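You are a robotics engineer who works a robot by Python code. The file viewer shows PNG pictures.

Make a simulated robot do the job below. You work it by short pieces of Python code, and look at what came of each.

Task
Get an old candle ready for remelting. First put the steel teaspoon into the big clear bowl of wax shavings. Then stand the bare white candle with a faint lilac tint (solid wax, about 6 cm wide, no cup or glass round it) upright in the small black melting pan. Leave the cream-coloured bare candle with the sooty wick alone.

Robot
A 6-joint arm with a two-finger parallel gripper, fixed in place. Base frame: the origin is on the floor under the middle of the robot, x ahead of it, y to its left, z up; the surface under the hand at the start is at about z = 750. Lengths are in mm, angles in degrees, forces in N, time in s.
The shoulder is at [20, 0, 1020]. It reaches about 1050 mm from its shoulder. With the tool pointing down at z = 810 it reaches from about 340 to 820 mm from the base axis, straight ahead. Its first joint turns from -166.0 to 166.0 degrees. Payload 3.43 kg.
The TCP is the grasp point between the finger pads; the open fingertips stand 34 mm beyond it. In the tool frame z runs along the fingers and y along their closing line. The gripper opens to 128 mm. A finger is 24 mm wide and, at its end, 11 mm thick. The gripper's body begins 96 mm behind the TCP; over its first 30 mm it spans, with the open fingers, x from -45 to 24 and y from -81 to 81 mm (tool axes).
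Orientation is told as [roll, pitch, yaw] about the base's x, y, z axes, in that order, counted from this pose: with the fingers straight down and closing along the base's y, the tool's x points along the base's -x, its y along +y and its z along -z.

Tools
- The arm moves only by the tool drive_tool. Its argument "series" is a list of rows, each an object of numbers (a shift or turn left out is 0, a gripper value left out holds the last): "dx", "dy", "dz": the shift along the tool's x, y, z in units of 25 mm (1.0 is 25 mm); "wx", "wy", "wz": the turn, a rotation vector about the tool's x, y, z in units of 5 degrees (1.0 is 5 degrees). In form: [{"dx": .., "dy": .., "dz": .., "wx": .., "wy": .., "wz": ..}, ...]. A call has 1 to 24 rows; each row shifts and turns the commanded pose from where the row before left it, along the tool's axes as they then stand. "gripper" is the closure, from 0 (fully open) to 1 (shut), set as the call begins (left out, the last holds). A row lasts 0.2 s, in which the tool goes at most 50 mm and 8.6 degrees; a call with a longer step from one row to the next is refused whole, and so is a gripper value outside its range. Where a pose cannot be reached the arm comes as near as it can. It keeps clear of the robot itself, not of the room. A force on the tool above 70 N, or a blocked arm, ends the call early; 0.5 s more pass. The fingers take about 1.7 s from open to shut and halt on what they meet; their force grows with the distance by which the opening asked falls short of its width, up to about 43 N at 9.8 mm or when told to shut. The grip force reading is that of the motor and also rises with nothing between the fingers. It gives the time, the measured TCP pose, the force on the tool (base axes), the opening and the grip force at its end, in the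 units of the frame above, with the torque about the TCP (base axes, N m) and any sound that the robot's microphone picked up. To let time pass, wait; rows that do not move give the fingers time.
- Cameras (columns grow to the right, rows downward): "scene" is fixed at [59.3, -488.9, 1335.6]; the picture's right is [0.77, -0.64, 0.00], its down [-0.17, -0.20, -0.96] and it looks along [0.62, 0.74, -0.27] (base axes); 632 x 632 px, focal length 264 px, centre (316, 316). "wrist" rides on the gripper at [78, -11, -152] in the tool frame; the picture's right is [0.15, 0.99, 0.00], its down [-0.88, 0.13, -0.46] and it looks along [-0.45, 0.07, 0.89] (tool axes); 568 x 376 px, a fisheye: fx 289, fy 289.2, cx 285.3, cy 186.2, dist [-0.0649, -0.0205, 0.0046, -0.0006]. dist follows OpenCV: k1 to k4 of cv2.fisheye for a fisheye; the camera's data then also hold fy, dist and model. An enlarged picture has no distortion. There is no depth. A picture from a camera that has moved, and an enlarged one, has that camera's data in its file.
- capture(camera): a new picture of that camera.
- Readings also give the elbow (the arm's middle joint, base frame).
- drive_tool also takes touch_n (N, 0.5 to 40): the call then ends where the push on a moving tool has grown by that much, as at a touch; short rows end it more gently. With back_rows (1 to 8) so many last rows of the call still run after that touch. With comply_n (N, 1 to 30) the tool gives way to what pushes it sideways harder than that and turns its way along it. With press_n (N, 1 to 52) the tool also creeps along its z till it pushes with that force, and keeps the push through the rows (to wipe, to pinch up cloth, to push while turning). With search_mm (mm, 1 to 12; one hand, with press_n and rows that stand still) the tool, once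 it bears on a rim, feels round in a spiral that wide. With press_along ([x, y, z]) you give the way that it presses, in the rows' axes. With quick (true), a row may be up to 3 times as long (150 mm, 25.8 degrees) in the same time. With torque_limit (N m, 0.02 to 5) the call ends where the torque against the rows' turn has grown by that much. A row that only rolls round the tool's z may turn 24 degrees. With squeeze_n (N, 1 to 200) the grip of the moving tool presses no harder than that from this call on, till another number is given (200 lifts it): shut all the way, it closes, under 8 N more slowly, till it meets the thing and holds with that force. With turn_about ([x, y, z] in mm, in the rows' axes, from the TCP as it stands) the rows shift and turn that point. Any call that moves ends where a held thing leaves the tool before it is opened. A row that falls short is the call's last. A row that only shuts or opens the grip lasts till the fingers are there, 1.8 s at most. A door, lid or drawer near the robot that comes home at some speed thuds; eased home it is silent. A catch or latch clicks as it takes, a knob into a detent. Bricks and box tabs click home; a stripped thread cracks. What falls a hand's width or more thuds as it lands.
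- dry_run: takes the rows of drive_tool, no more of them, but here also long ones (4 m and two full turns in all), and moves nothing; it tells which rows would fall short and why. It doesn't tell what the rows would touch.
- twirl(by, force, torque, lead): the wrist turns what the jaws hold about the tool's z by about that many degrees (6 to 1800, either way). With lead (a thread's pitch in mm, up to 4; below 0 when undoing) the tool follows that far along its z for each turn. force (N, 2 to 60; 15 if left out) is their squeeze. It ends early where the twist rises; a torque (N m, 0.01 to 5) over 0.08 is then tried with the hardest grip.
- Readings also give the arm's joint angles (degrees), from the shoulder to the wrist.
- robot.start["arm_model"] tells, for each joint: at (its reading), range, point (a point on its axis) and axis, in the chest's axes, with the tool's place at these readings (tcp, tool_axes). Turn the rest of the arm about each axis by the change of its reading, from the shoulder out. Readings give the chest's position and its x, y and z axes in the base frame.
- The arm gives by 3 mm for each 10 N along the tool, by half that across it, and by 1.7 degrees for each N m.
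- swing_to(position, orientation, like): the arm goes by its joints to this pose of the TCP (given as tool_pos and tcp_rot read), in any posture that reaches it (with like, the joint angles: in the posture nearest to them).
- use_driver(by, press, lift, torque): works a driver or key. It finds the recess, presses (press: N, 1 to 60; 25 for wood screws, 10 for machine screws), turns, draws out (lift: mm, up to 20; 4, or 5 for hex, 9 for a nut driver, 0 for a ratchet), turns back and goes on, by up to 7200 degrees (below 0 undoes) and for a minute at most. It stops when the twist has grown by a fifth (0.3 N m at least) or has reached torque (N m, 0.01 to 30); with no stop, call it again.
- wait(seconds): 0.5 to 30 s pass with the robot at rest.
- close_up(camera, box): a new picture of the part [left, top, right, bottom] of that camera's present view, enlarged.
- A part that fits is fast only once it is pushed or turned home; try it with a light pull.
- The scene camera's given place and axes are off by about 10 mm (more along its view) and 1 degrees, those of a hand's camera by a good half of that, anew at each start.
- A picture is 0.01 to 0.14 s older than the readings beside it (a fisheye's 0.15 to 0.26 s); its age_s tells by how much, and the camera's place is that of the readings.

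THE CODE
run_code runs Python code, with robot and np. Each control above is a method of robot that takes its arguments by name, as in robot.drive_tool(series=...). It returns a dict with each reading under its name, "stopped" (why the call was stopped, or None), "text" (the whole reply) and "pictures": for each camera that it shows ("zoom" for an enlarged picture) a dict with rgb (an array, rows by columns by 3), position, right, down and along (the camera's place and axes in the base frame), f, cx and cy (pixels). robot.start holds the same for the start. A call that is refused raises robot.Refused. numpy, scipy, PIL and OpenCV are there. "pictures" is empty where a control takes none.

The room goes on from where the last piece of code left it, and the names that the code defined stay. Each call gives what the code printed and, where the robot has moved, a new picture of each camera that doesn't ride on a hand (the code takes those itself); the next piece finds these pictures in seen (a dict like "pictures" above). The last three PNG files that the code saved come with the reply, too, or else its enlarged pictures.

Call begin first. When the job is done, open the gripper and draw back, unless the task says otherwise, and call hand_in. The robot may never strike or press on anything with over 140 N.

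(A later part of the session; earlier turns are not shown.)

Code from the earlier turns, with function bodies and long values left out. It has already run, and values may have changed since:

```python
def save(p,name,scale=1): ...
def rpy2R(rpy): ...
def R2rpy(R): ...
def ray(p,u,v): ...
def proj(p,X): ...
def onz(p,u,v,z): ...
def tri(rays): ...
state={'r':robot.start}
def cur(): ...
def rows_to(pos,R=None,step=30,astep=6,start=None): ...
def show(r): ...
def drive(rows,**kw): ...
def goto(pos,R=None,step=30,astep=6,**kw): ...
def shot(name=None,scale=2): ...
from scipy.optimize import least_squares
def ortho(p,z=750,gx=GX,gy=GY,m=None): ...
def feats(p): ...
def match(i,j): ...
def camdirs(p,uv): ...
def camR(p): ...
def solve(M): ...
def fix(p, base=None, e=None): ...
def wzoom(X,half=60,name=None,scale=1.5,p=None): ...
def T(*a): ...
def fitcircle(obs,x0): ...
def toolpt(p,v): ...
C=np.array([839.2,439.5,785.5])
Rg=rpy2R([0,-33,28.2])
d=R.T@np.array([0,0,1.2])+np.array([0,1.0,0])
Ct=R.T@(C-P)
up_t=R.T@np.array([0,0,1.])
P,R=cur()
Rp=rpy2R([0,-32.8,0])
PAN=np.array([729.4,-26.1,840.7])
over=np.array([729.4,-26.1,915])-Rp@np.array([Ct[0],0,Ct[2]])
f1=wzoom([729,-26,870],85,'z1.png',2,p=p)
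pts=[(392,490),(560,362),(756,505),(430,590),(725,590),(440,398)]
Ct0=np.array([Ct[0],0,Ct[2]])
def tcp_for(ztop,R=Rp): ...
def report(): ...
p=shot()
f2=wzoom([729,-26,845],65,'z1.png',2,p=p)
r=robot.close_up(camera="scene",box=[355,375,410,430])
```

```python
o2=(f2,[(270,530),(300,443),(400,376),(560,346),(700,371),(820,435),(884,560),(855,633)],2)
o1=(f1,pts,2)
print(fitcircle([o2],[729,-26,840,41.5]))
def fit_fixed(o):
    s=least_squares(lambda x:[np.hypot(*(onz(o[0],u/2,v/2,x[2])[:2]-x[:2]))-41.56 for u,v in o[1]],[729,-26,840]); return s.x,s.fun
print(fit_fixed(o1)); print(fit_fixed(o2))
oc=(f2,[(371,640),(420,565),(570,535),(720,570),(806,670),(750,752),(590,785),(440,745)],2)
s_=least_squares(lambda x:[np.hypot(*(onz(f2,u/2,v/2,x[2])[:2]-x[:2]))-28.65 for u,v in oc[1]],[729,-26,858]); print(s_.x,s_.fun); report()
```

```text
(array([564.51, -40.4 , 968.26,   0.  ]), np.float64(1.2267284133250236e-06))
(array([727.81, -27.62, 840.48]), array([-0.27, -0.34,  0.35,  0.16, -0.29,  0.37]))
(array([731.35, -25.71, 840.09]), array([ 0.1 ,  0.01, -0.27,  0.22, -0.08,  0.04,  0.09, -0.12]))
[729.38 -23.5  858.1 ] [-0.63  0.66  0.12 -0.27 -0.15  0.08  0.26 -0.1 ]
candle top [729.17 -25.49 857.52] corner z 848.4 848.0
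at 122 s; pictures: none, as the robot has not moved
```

```python
P,R=cur()
tgt=P+np.array([1.5,-1.8,-7.5])
def nudge(d,n=1,**kw):
    P,R=cur(); v=R.T@np.array(d,float)/25/n
    return drive([dict(dx=v[0],dy=v[1],dz=v[2])]*n,**kw)
nudge([1.5,-1.8,-3],3,touch_n=2.5); report()
P,R=cur(); nudge(tgt-P,5,touch_n=2.5); report()
p=shot(); f3=wzoom([729,-26,845],65,'z1.png',2,p=p); show(state['r']); report()
r=robot.close_up(camera="scene",box=[355,375,410,430]); save(r['pictures']['zoom'],'z3.png',1.5)
```

```text
t 123.1 pos [719.0, -28.6, 881.5] rot [0.4, -32.8, 0.2] F [0.4, -0.5, -0.4] T [0.03, 0.03, -0.03] w 55.5 gf 13.7 stop None
candle top [730.07 -28.37 855.72] corner z 846.6 846.2
t 124.4 pos [720.7, -27.6, 876.8] rot [0.4, -33.0, 0.2] F [0.9, 0.2, 1.6] T [-0.09, -0.06, 0.02] w 55.5 gf 13.0 stop None
candle top [731.86 -27.37 851.06] corner z 841.9 841.6
t 125.0 pos [720.5, -27.3, 876.7] rot [0.4, -32.9, 0.2] F [0.9, -1.7, 2.3] T [-0.09, -0.05, 0.03] w 55.5 gf 12.9 stop None
candle top [731.61 -27.07 850.94] corner z 841.8 841.4
at 125 s; pictures: scene, z1.png, z3.png
```

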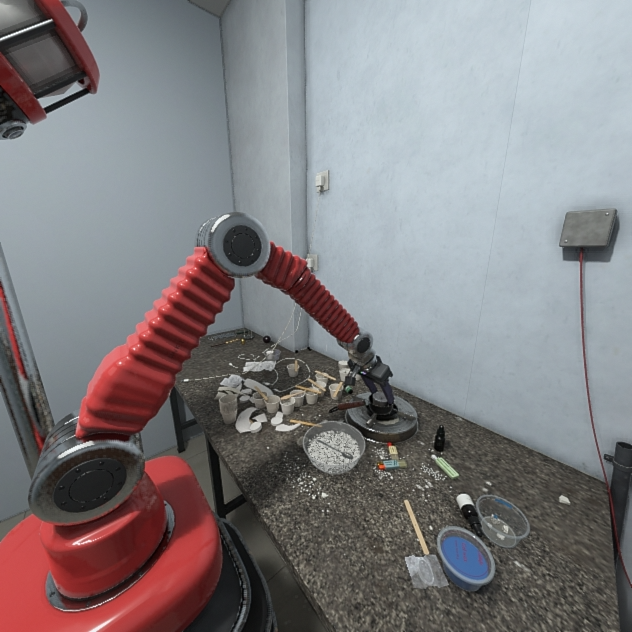

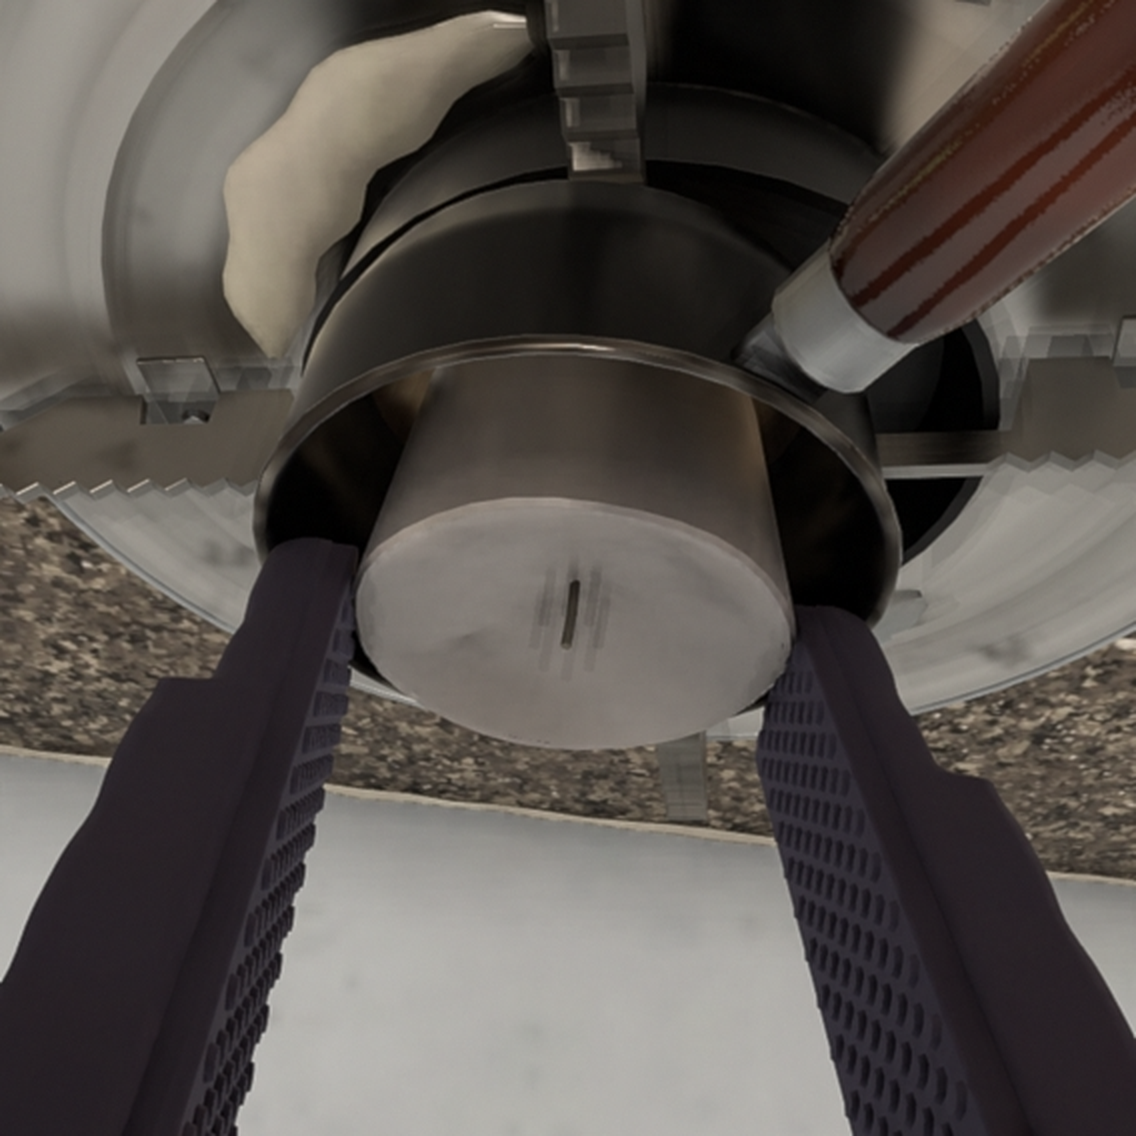

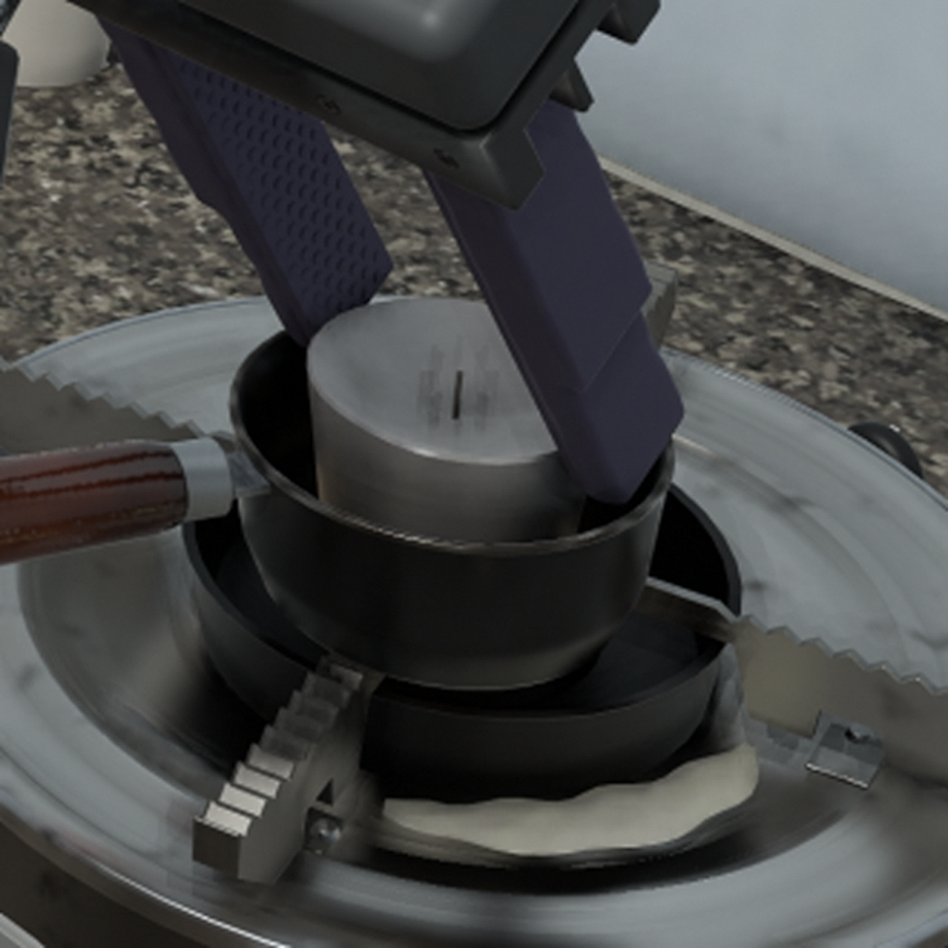

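```python
nudge([-0.7,0.7,1.0],1); r=robot.wait(seconds=0.6); state['r']=r; show(r); report()
r=drive([{}]*6,gripper=1-62/128); print(r['text'])
p=shot(); f4=wzoom([729,-26,845],65,'z1.png',1.5,p=p); show(state['r'])
r=robot.close_up(camera="scene",box=[355,375,410,430]); save(r['pictures']['zoom'],'z3.png',1.5)
```

```text
t 125.4 pos [719.4, -26.8, 877.4] rot [0.3, -32.9, 0.2] F [-0.2, -1.3, 0.9] T [-0.13, 0.0, 0.0] w 55.5 gf 12.9 stop None
t 126.0 pos [719.4, -26.8, 877.4] rot [0.3, -32.8, 0.2] F [-0.9, 0.2, 0.5] T [-0.05, 0.02, -0.02] w 55.5 gf 12.2 stop None
candle top [730.47 -26.62 851.62] corner z 842.5 842.2
t 127.8 pos [719.8, -26.8, 877.7] rot [0.3, -32.8, 0.2] F [0.2, -0.5, 0.1] T [0.01, -0.02, 0.0] w 61.8 gf 0.0 stop None
clock: 127.8
tool_pos: [719.8, -26.8, 877.7]
tcp_rot: [0.3, -32.8, 0.2]
wrist_force: [0.2, -0.5, 0.1]
mean force: [0.1, -0.05, 0.09]
wrist_torque: [0.01, -0.02, 0.0]
grip_width: 61.8
grip_force: 0.0
joint angles: [2.9, 32.0, 0.0, 101.4, 8.3, 14.0, -10.7]
elbow: [266.3, -12.9, 1335.7]
joints allow a turn about the tool's z of: [180.0, -160.0]
chest position: [0.5, 0.7, 1018.1]
chest axes: [[1.0, 0.0, -0.0004], [0.0, 1.0, 0.0], [0.0004, 0.0, 1.0]]
t 128.4 pos [719.8, -26.8, 877.7] rot [0.3, -32.8, 0.2] F [0.9, 0.3, 0.2] T [0.01, 0.03, 0.01] w 61.8 gf 0.1 stop None
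at 128 s; pictures: scene, z1.png, z3.png
```

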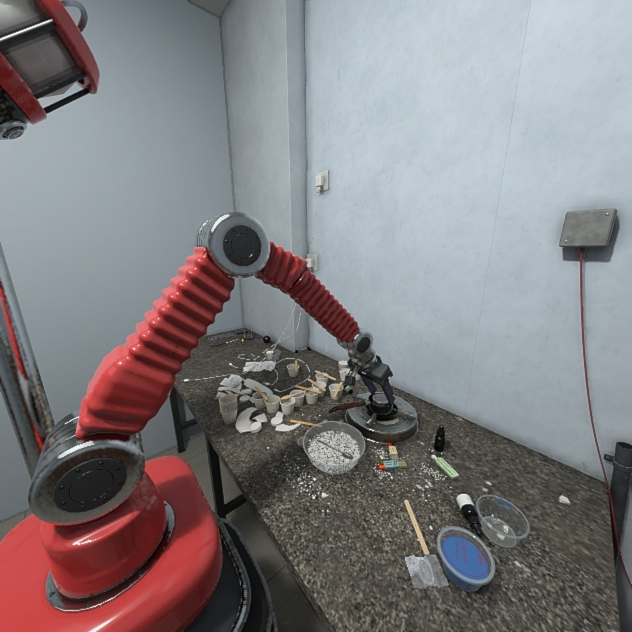

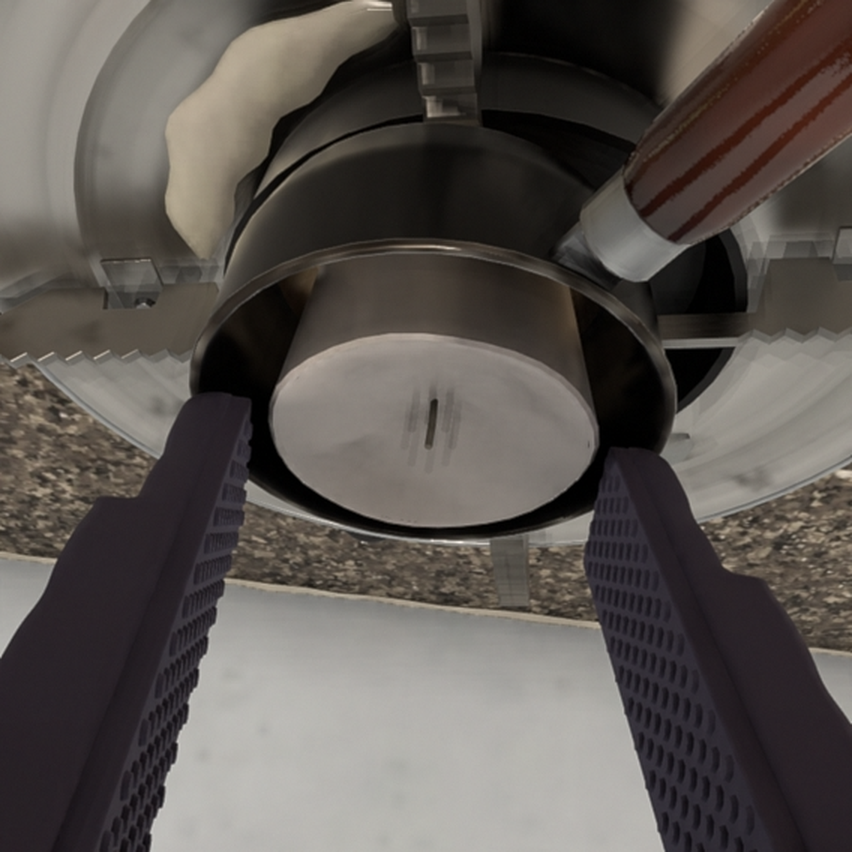

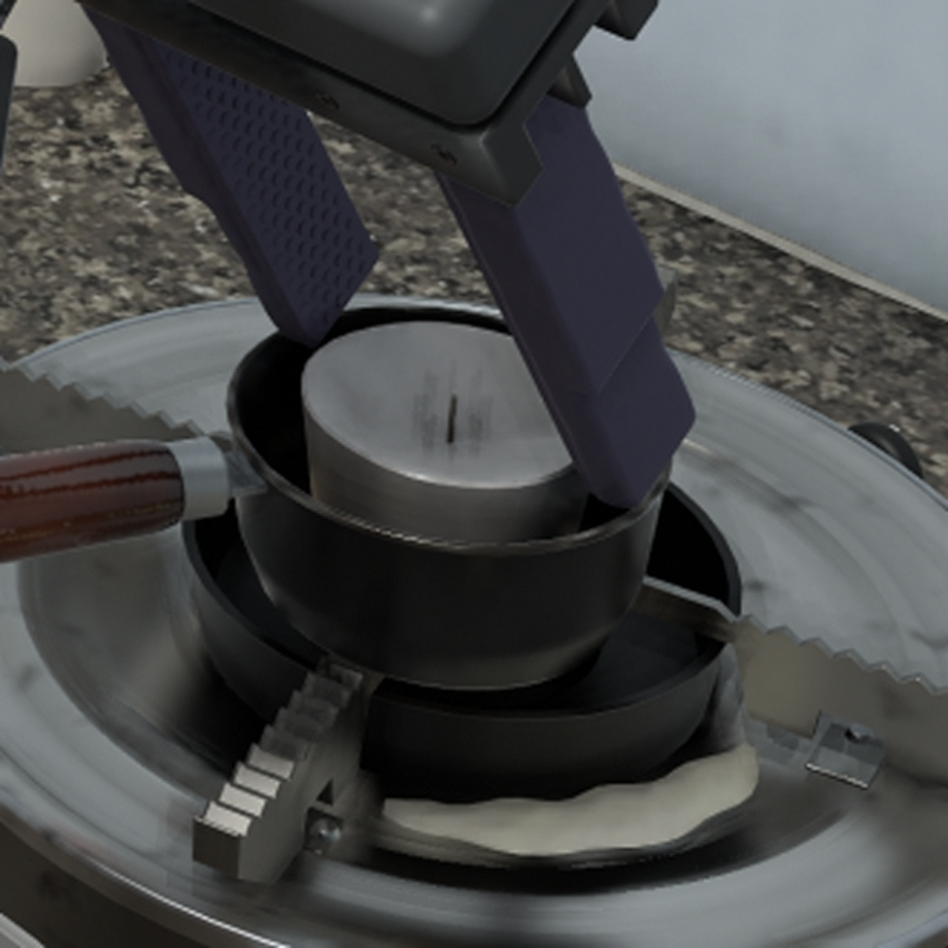

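```python
P,R=cur()
goto(P+[0,0,25],R,step=5)
goto([690,-26,990],R,step=20)
goto([660,-10,1020],rpy2R([0,0,0]),gripper=0.0,squeeze_n=200)
p=shot(); g1=wzoom([729,-26,845],45,'z1.png',1.5,p=p)
goto([588,152,1043],rpy2R([0,0,0]))
state['r']=robot.wait(seconds=3)
p=shot('w1.png')
r=robot.close_up(camera="scene",box=[200,320,440,500]); zf=r['pictures']['zoom']; save(zf,'z3.png',1.5)
```

```text
t 129.7 pos [719.5, -27.2, 899.6] rot [0.3, -32.8, 0.2] F [0.5, 0.2, 0.0] T [-0.02, -0.06, 0.01] w 61.8 gf 0.0 stop None
t 131.1 pos [689.2, -25.5, 991.5] rot [0.3, -32.8, 0.1] F [0.2, -0.1, -0.6] T [0.01, 0.02, 0.0] w 61.8 gf 0.0 stop None
t 132.8 pos [660.9, -9.4, 1021.5] rot [0.0, 0.2, -0.2] F [0.6, -0.5, 0.4] T [0.0, 0.0, 0.01] w 128.1 gf 0.0 stop None
t 135.0 pos [586.4, 152.5, 1042.3] rot [-0.1, 0.1, -0.2] F [0.0, -0.2, -0.4] T [0.03, 0.03, 0.03] w 128.1 gf 0.1 stop None
at 139 s; pictures: scene, z1.png, w1.png, z3.png
```

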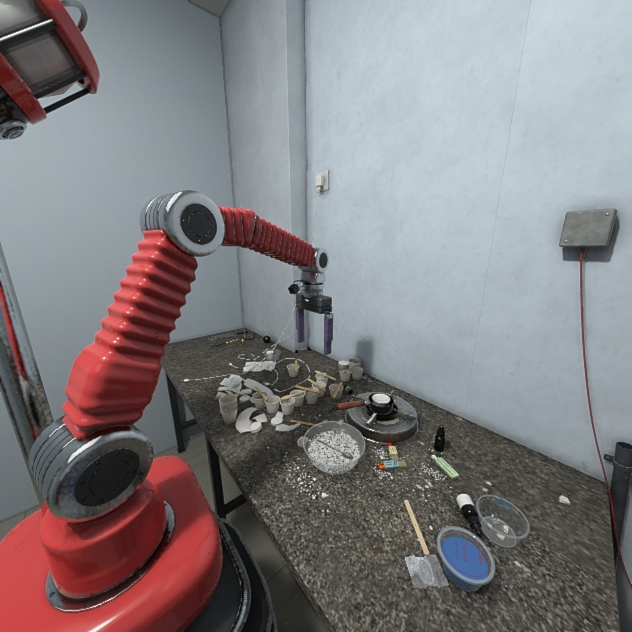

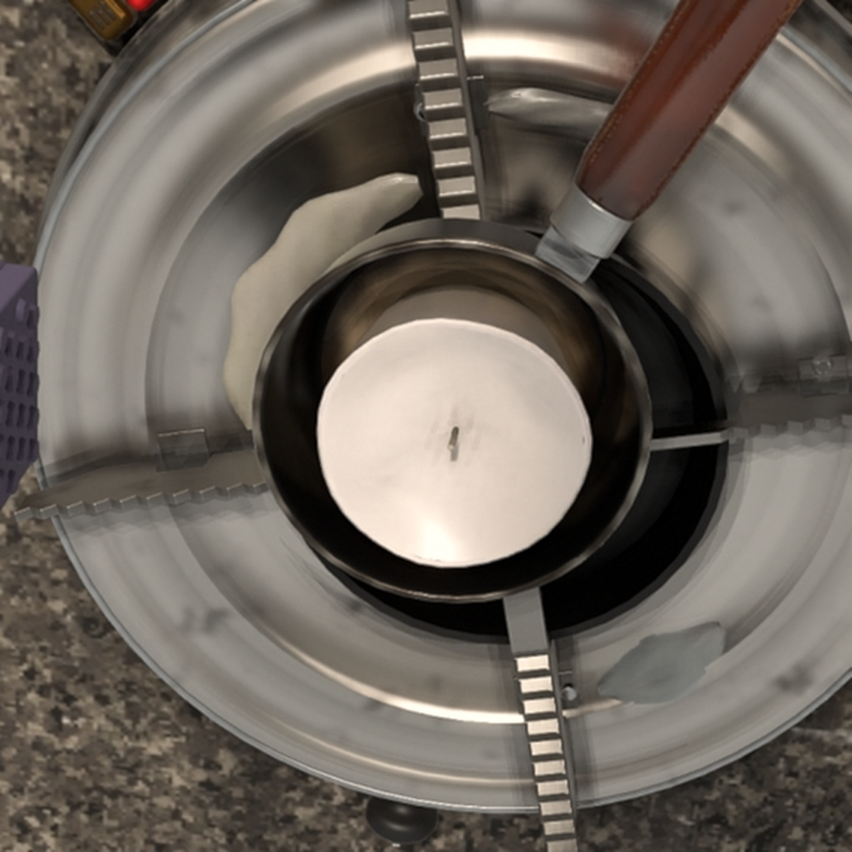

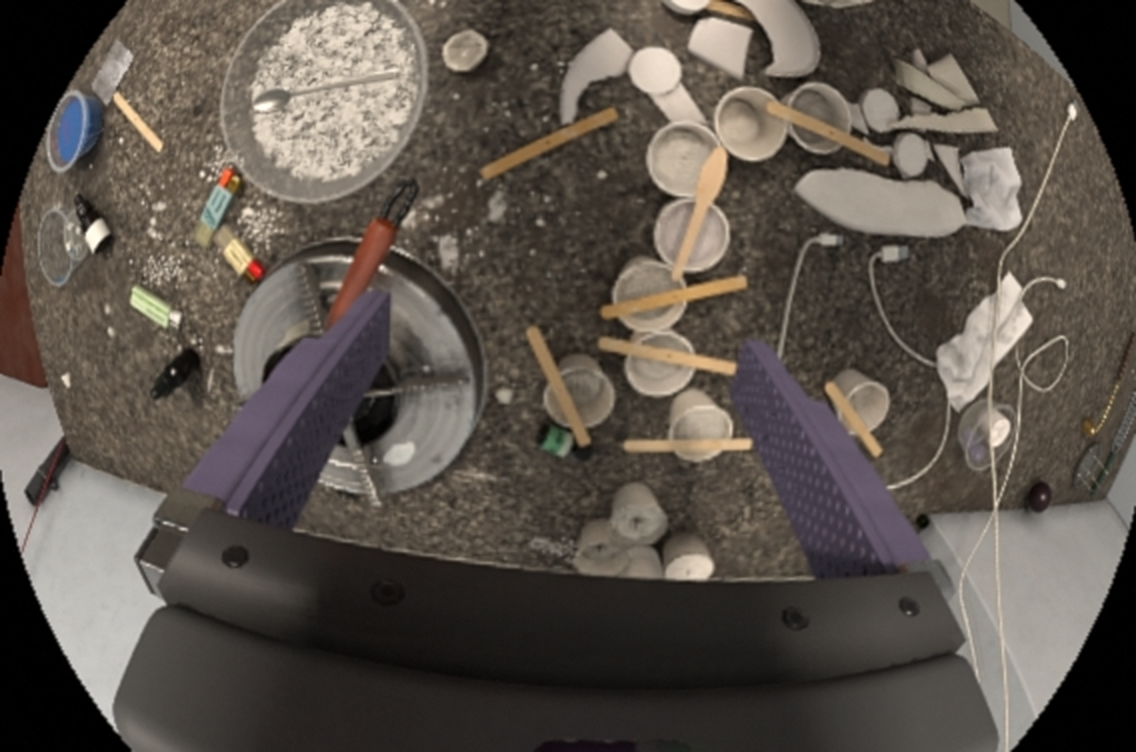

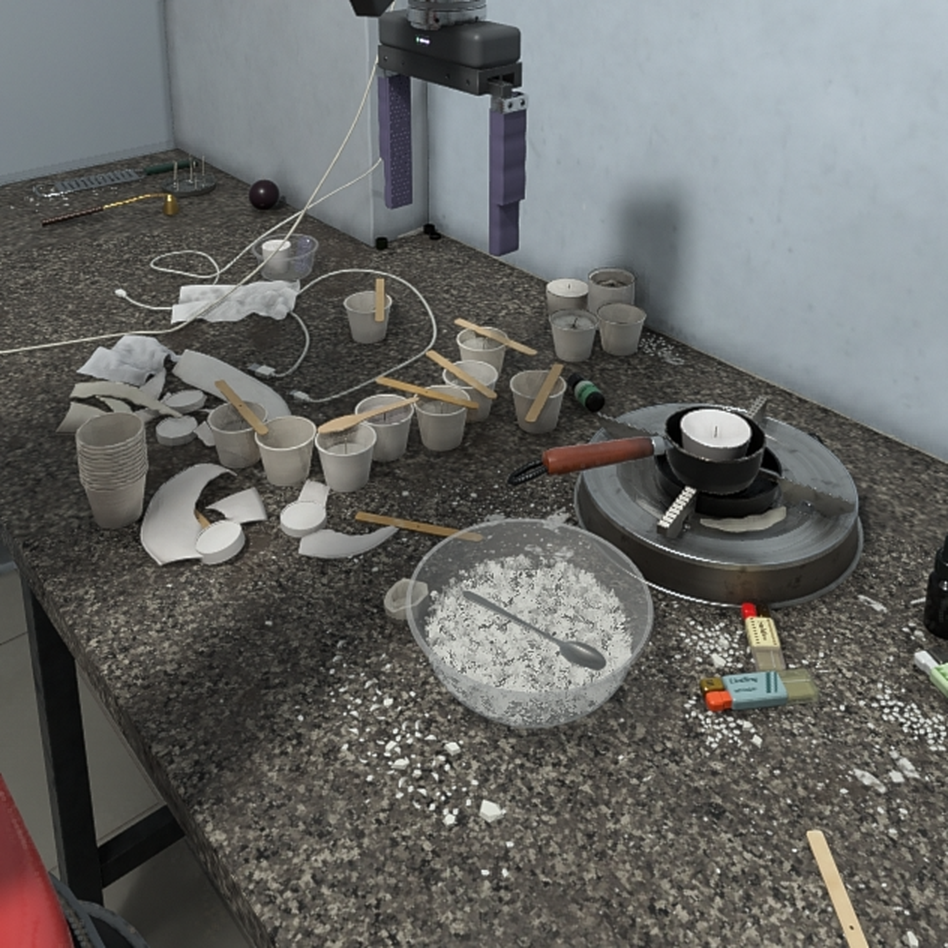

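Request:
hand_in()

```text
Handed in.
```

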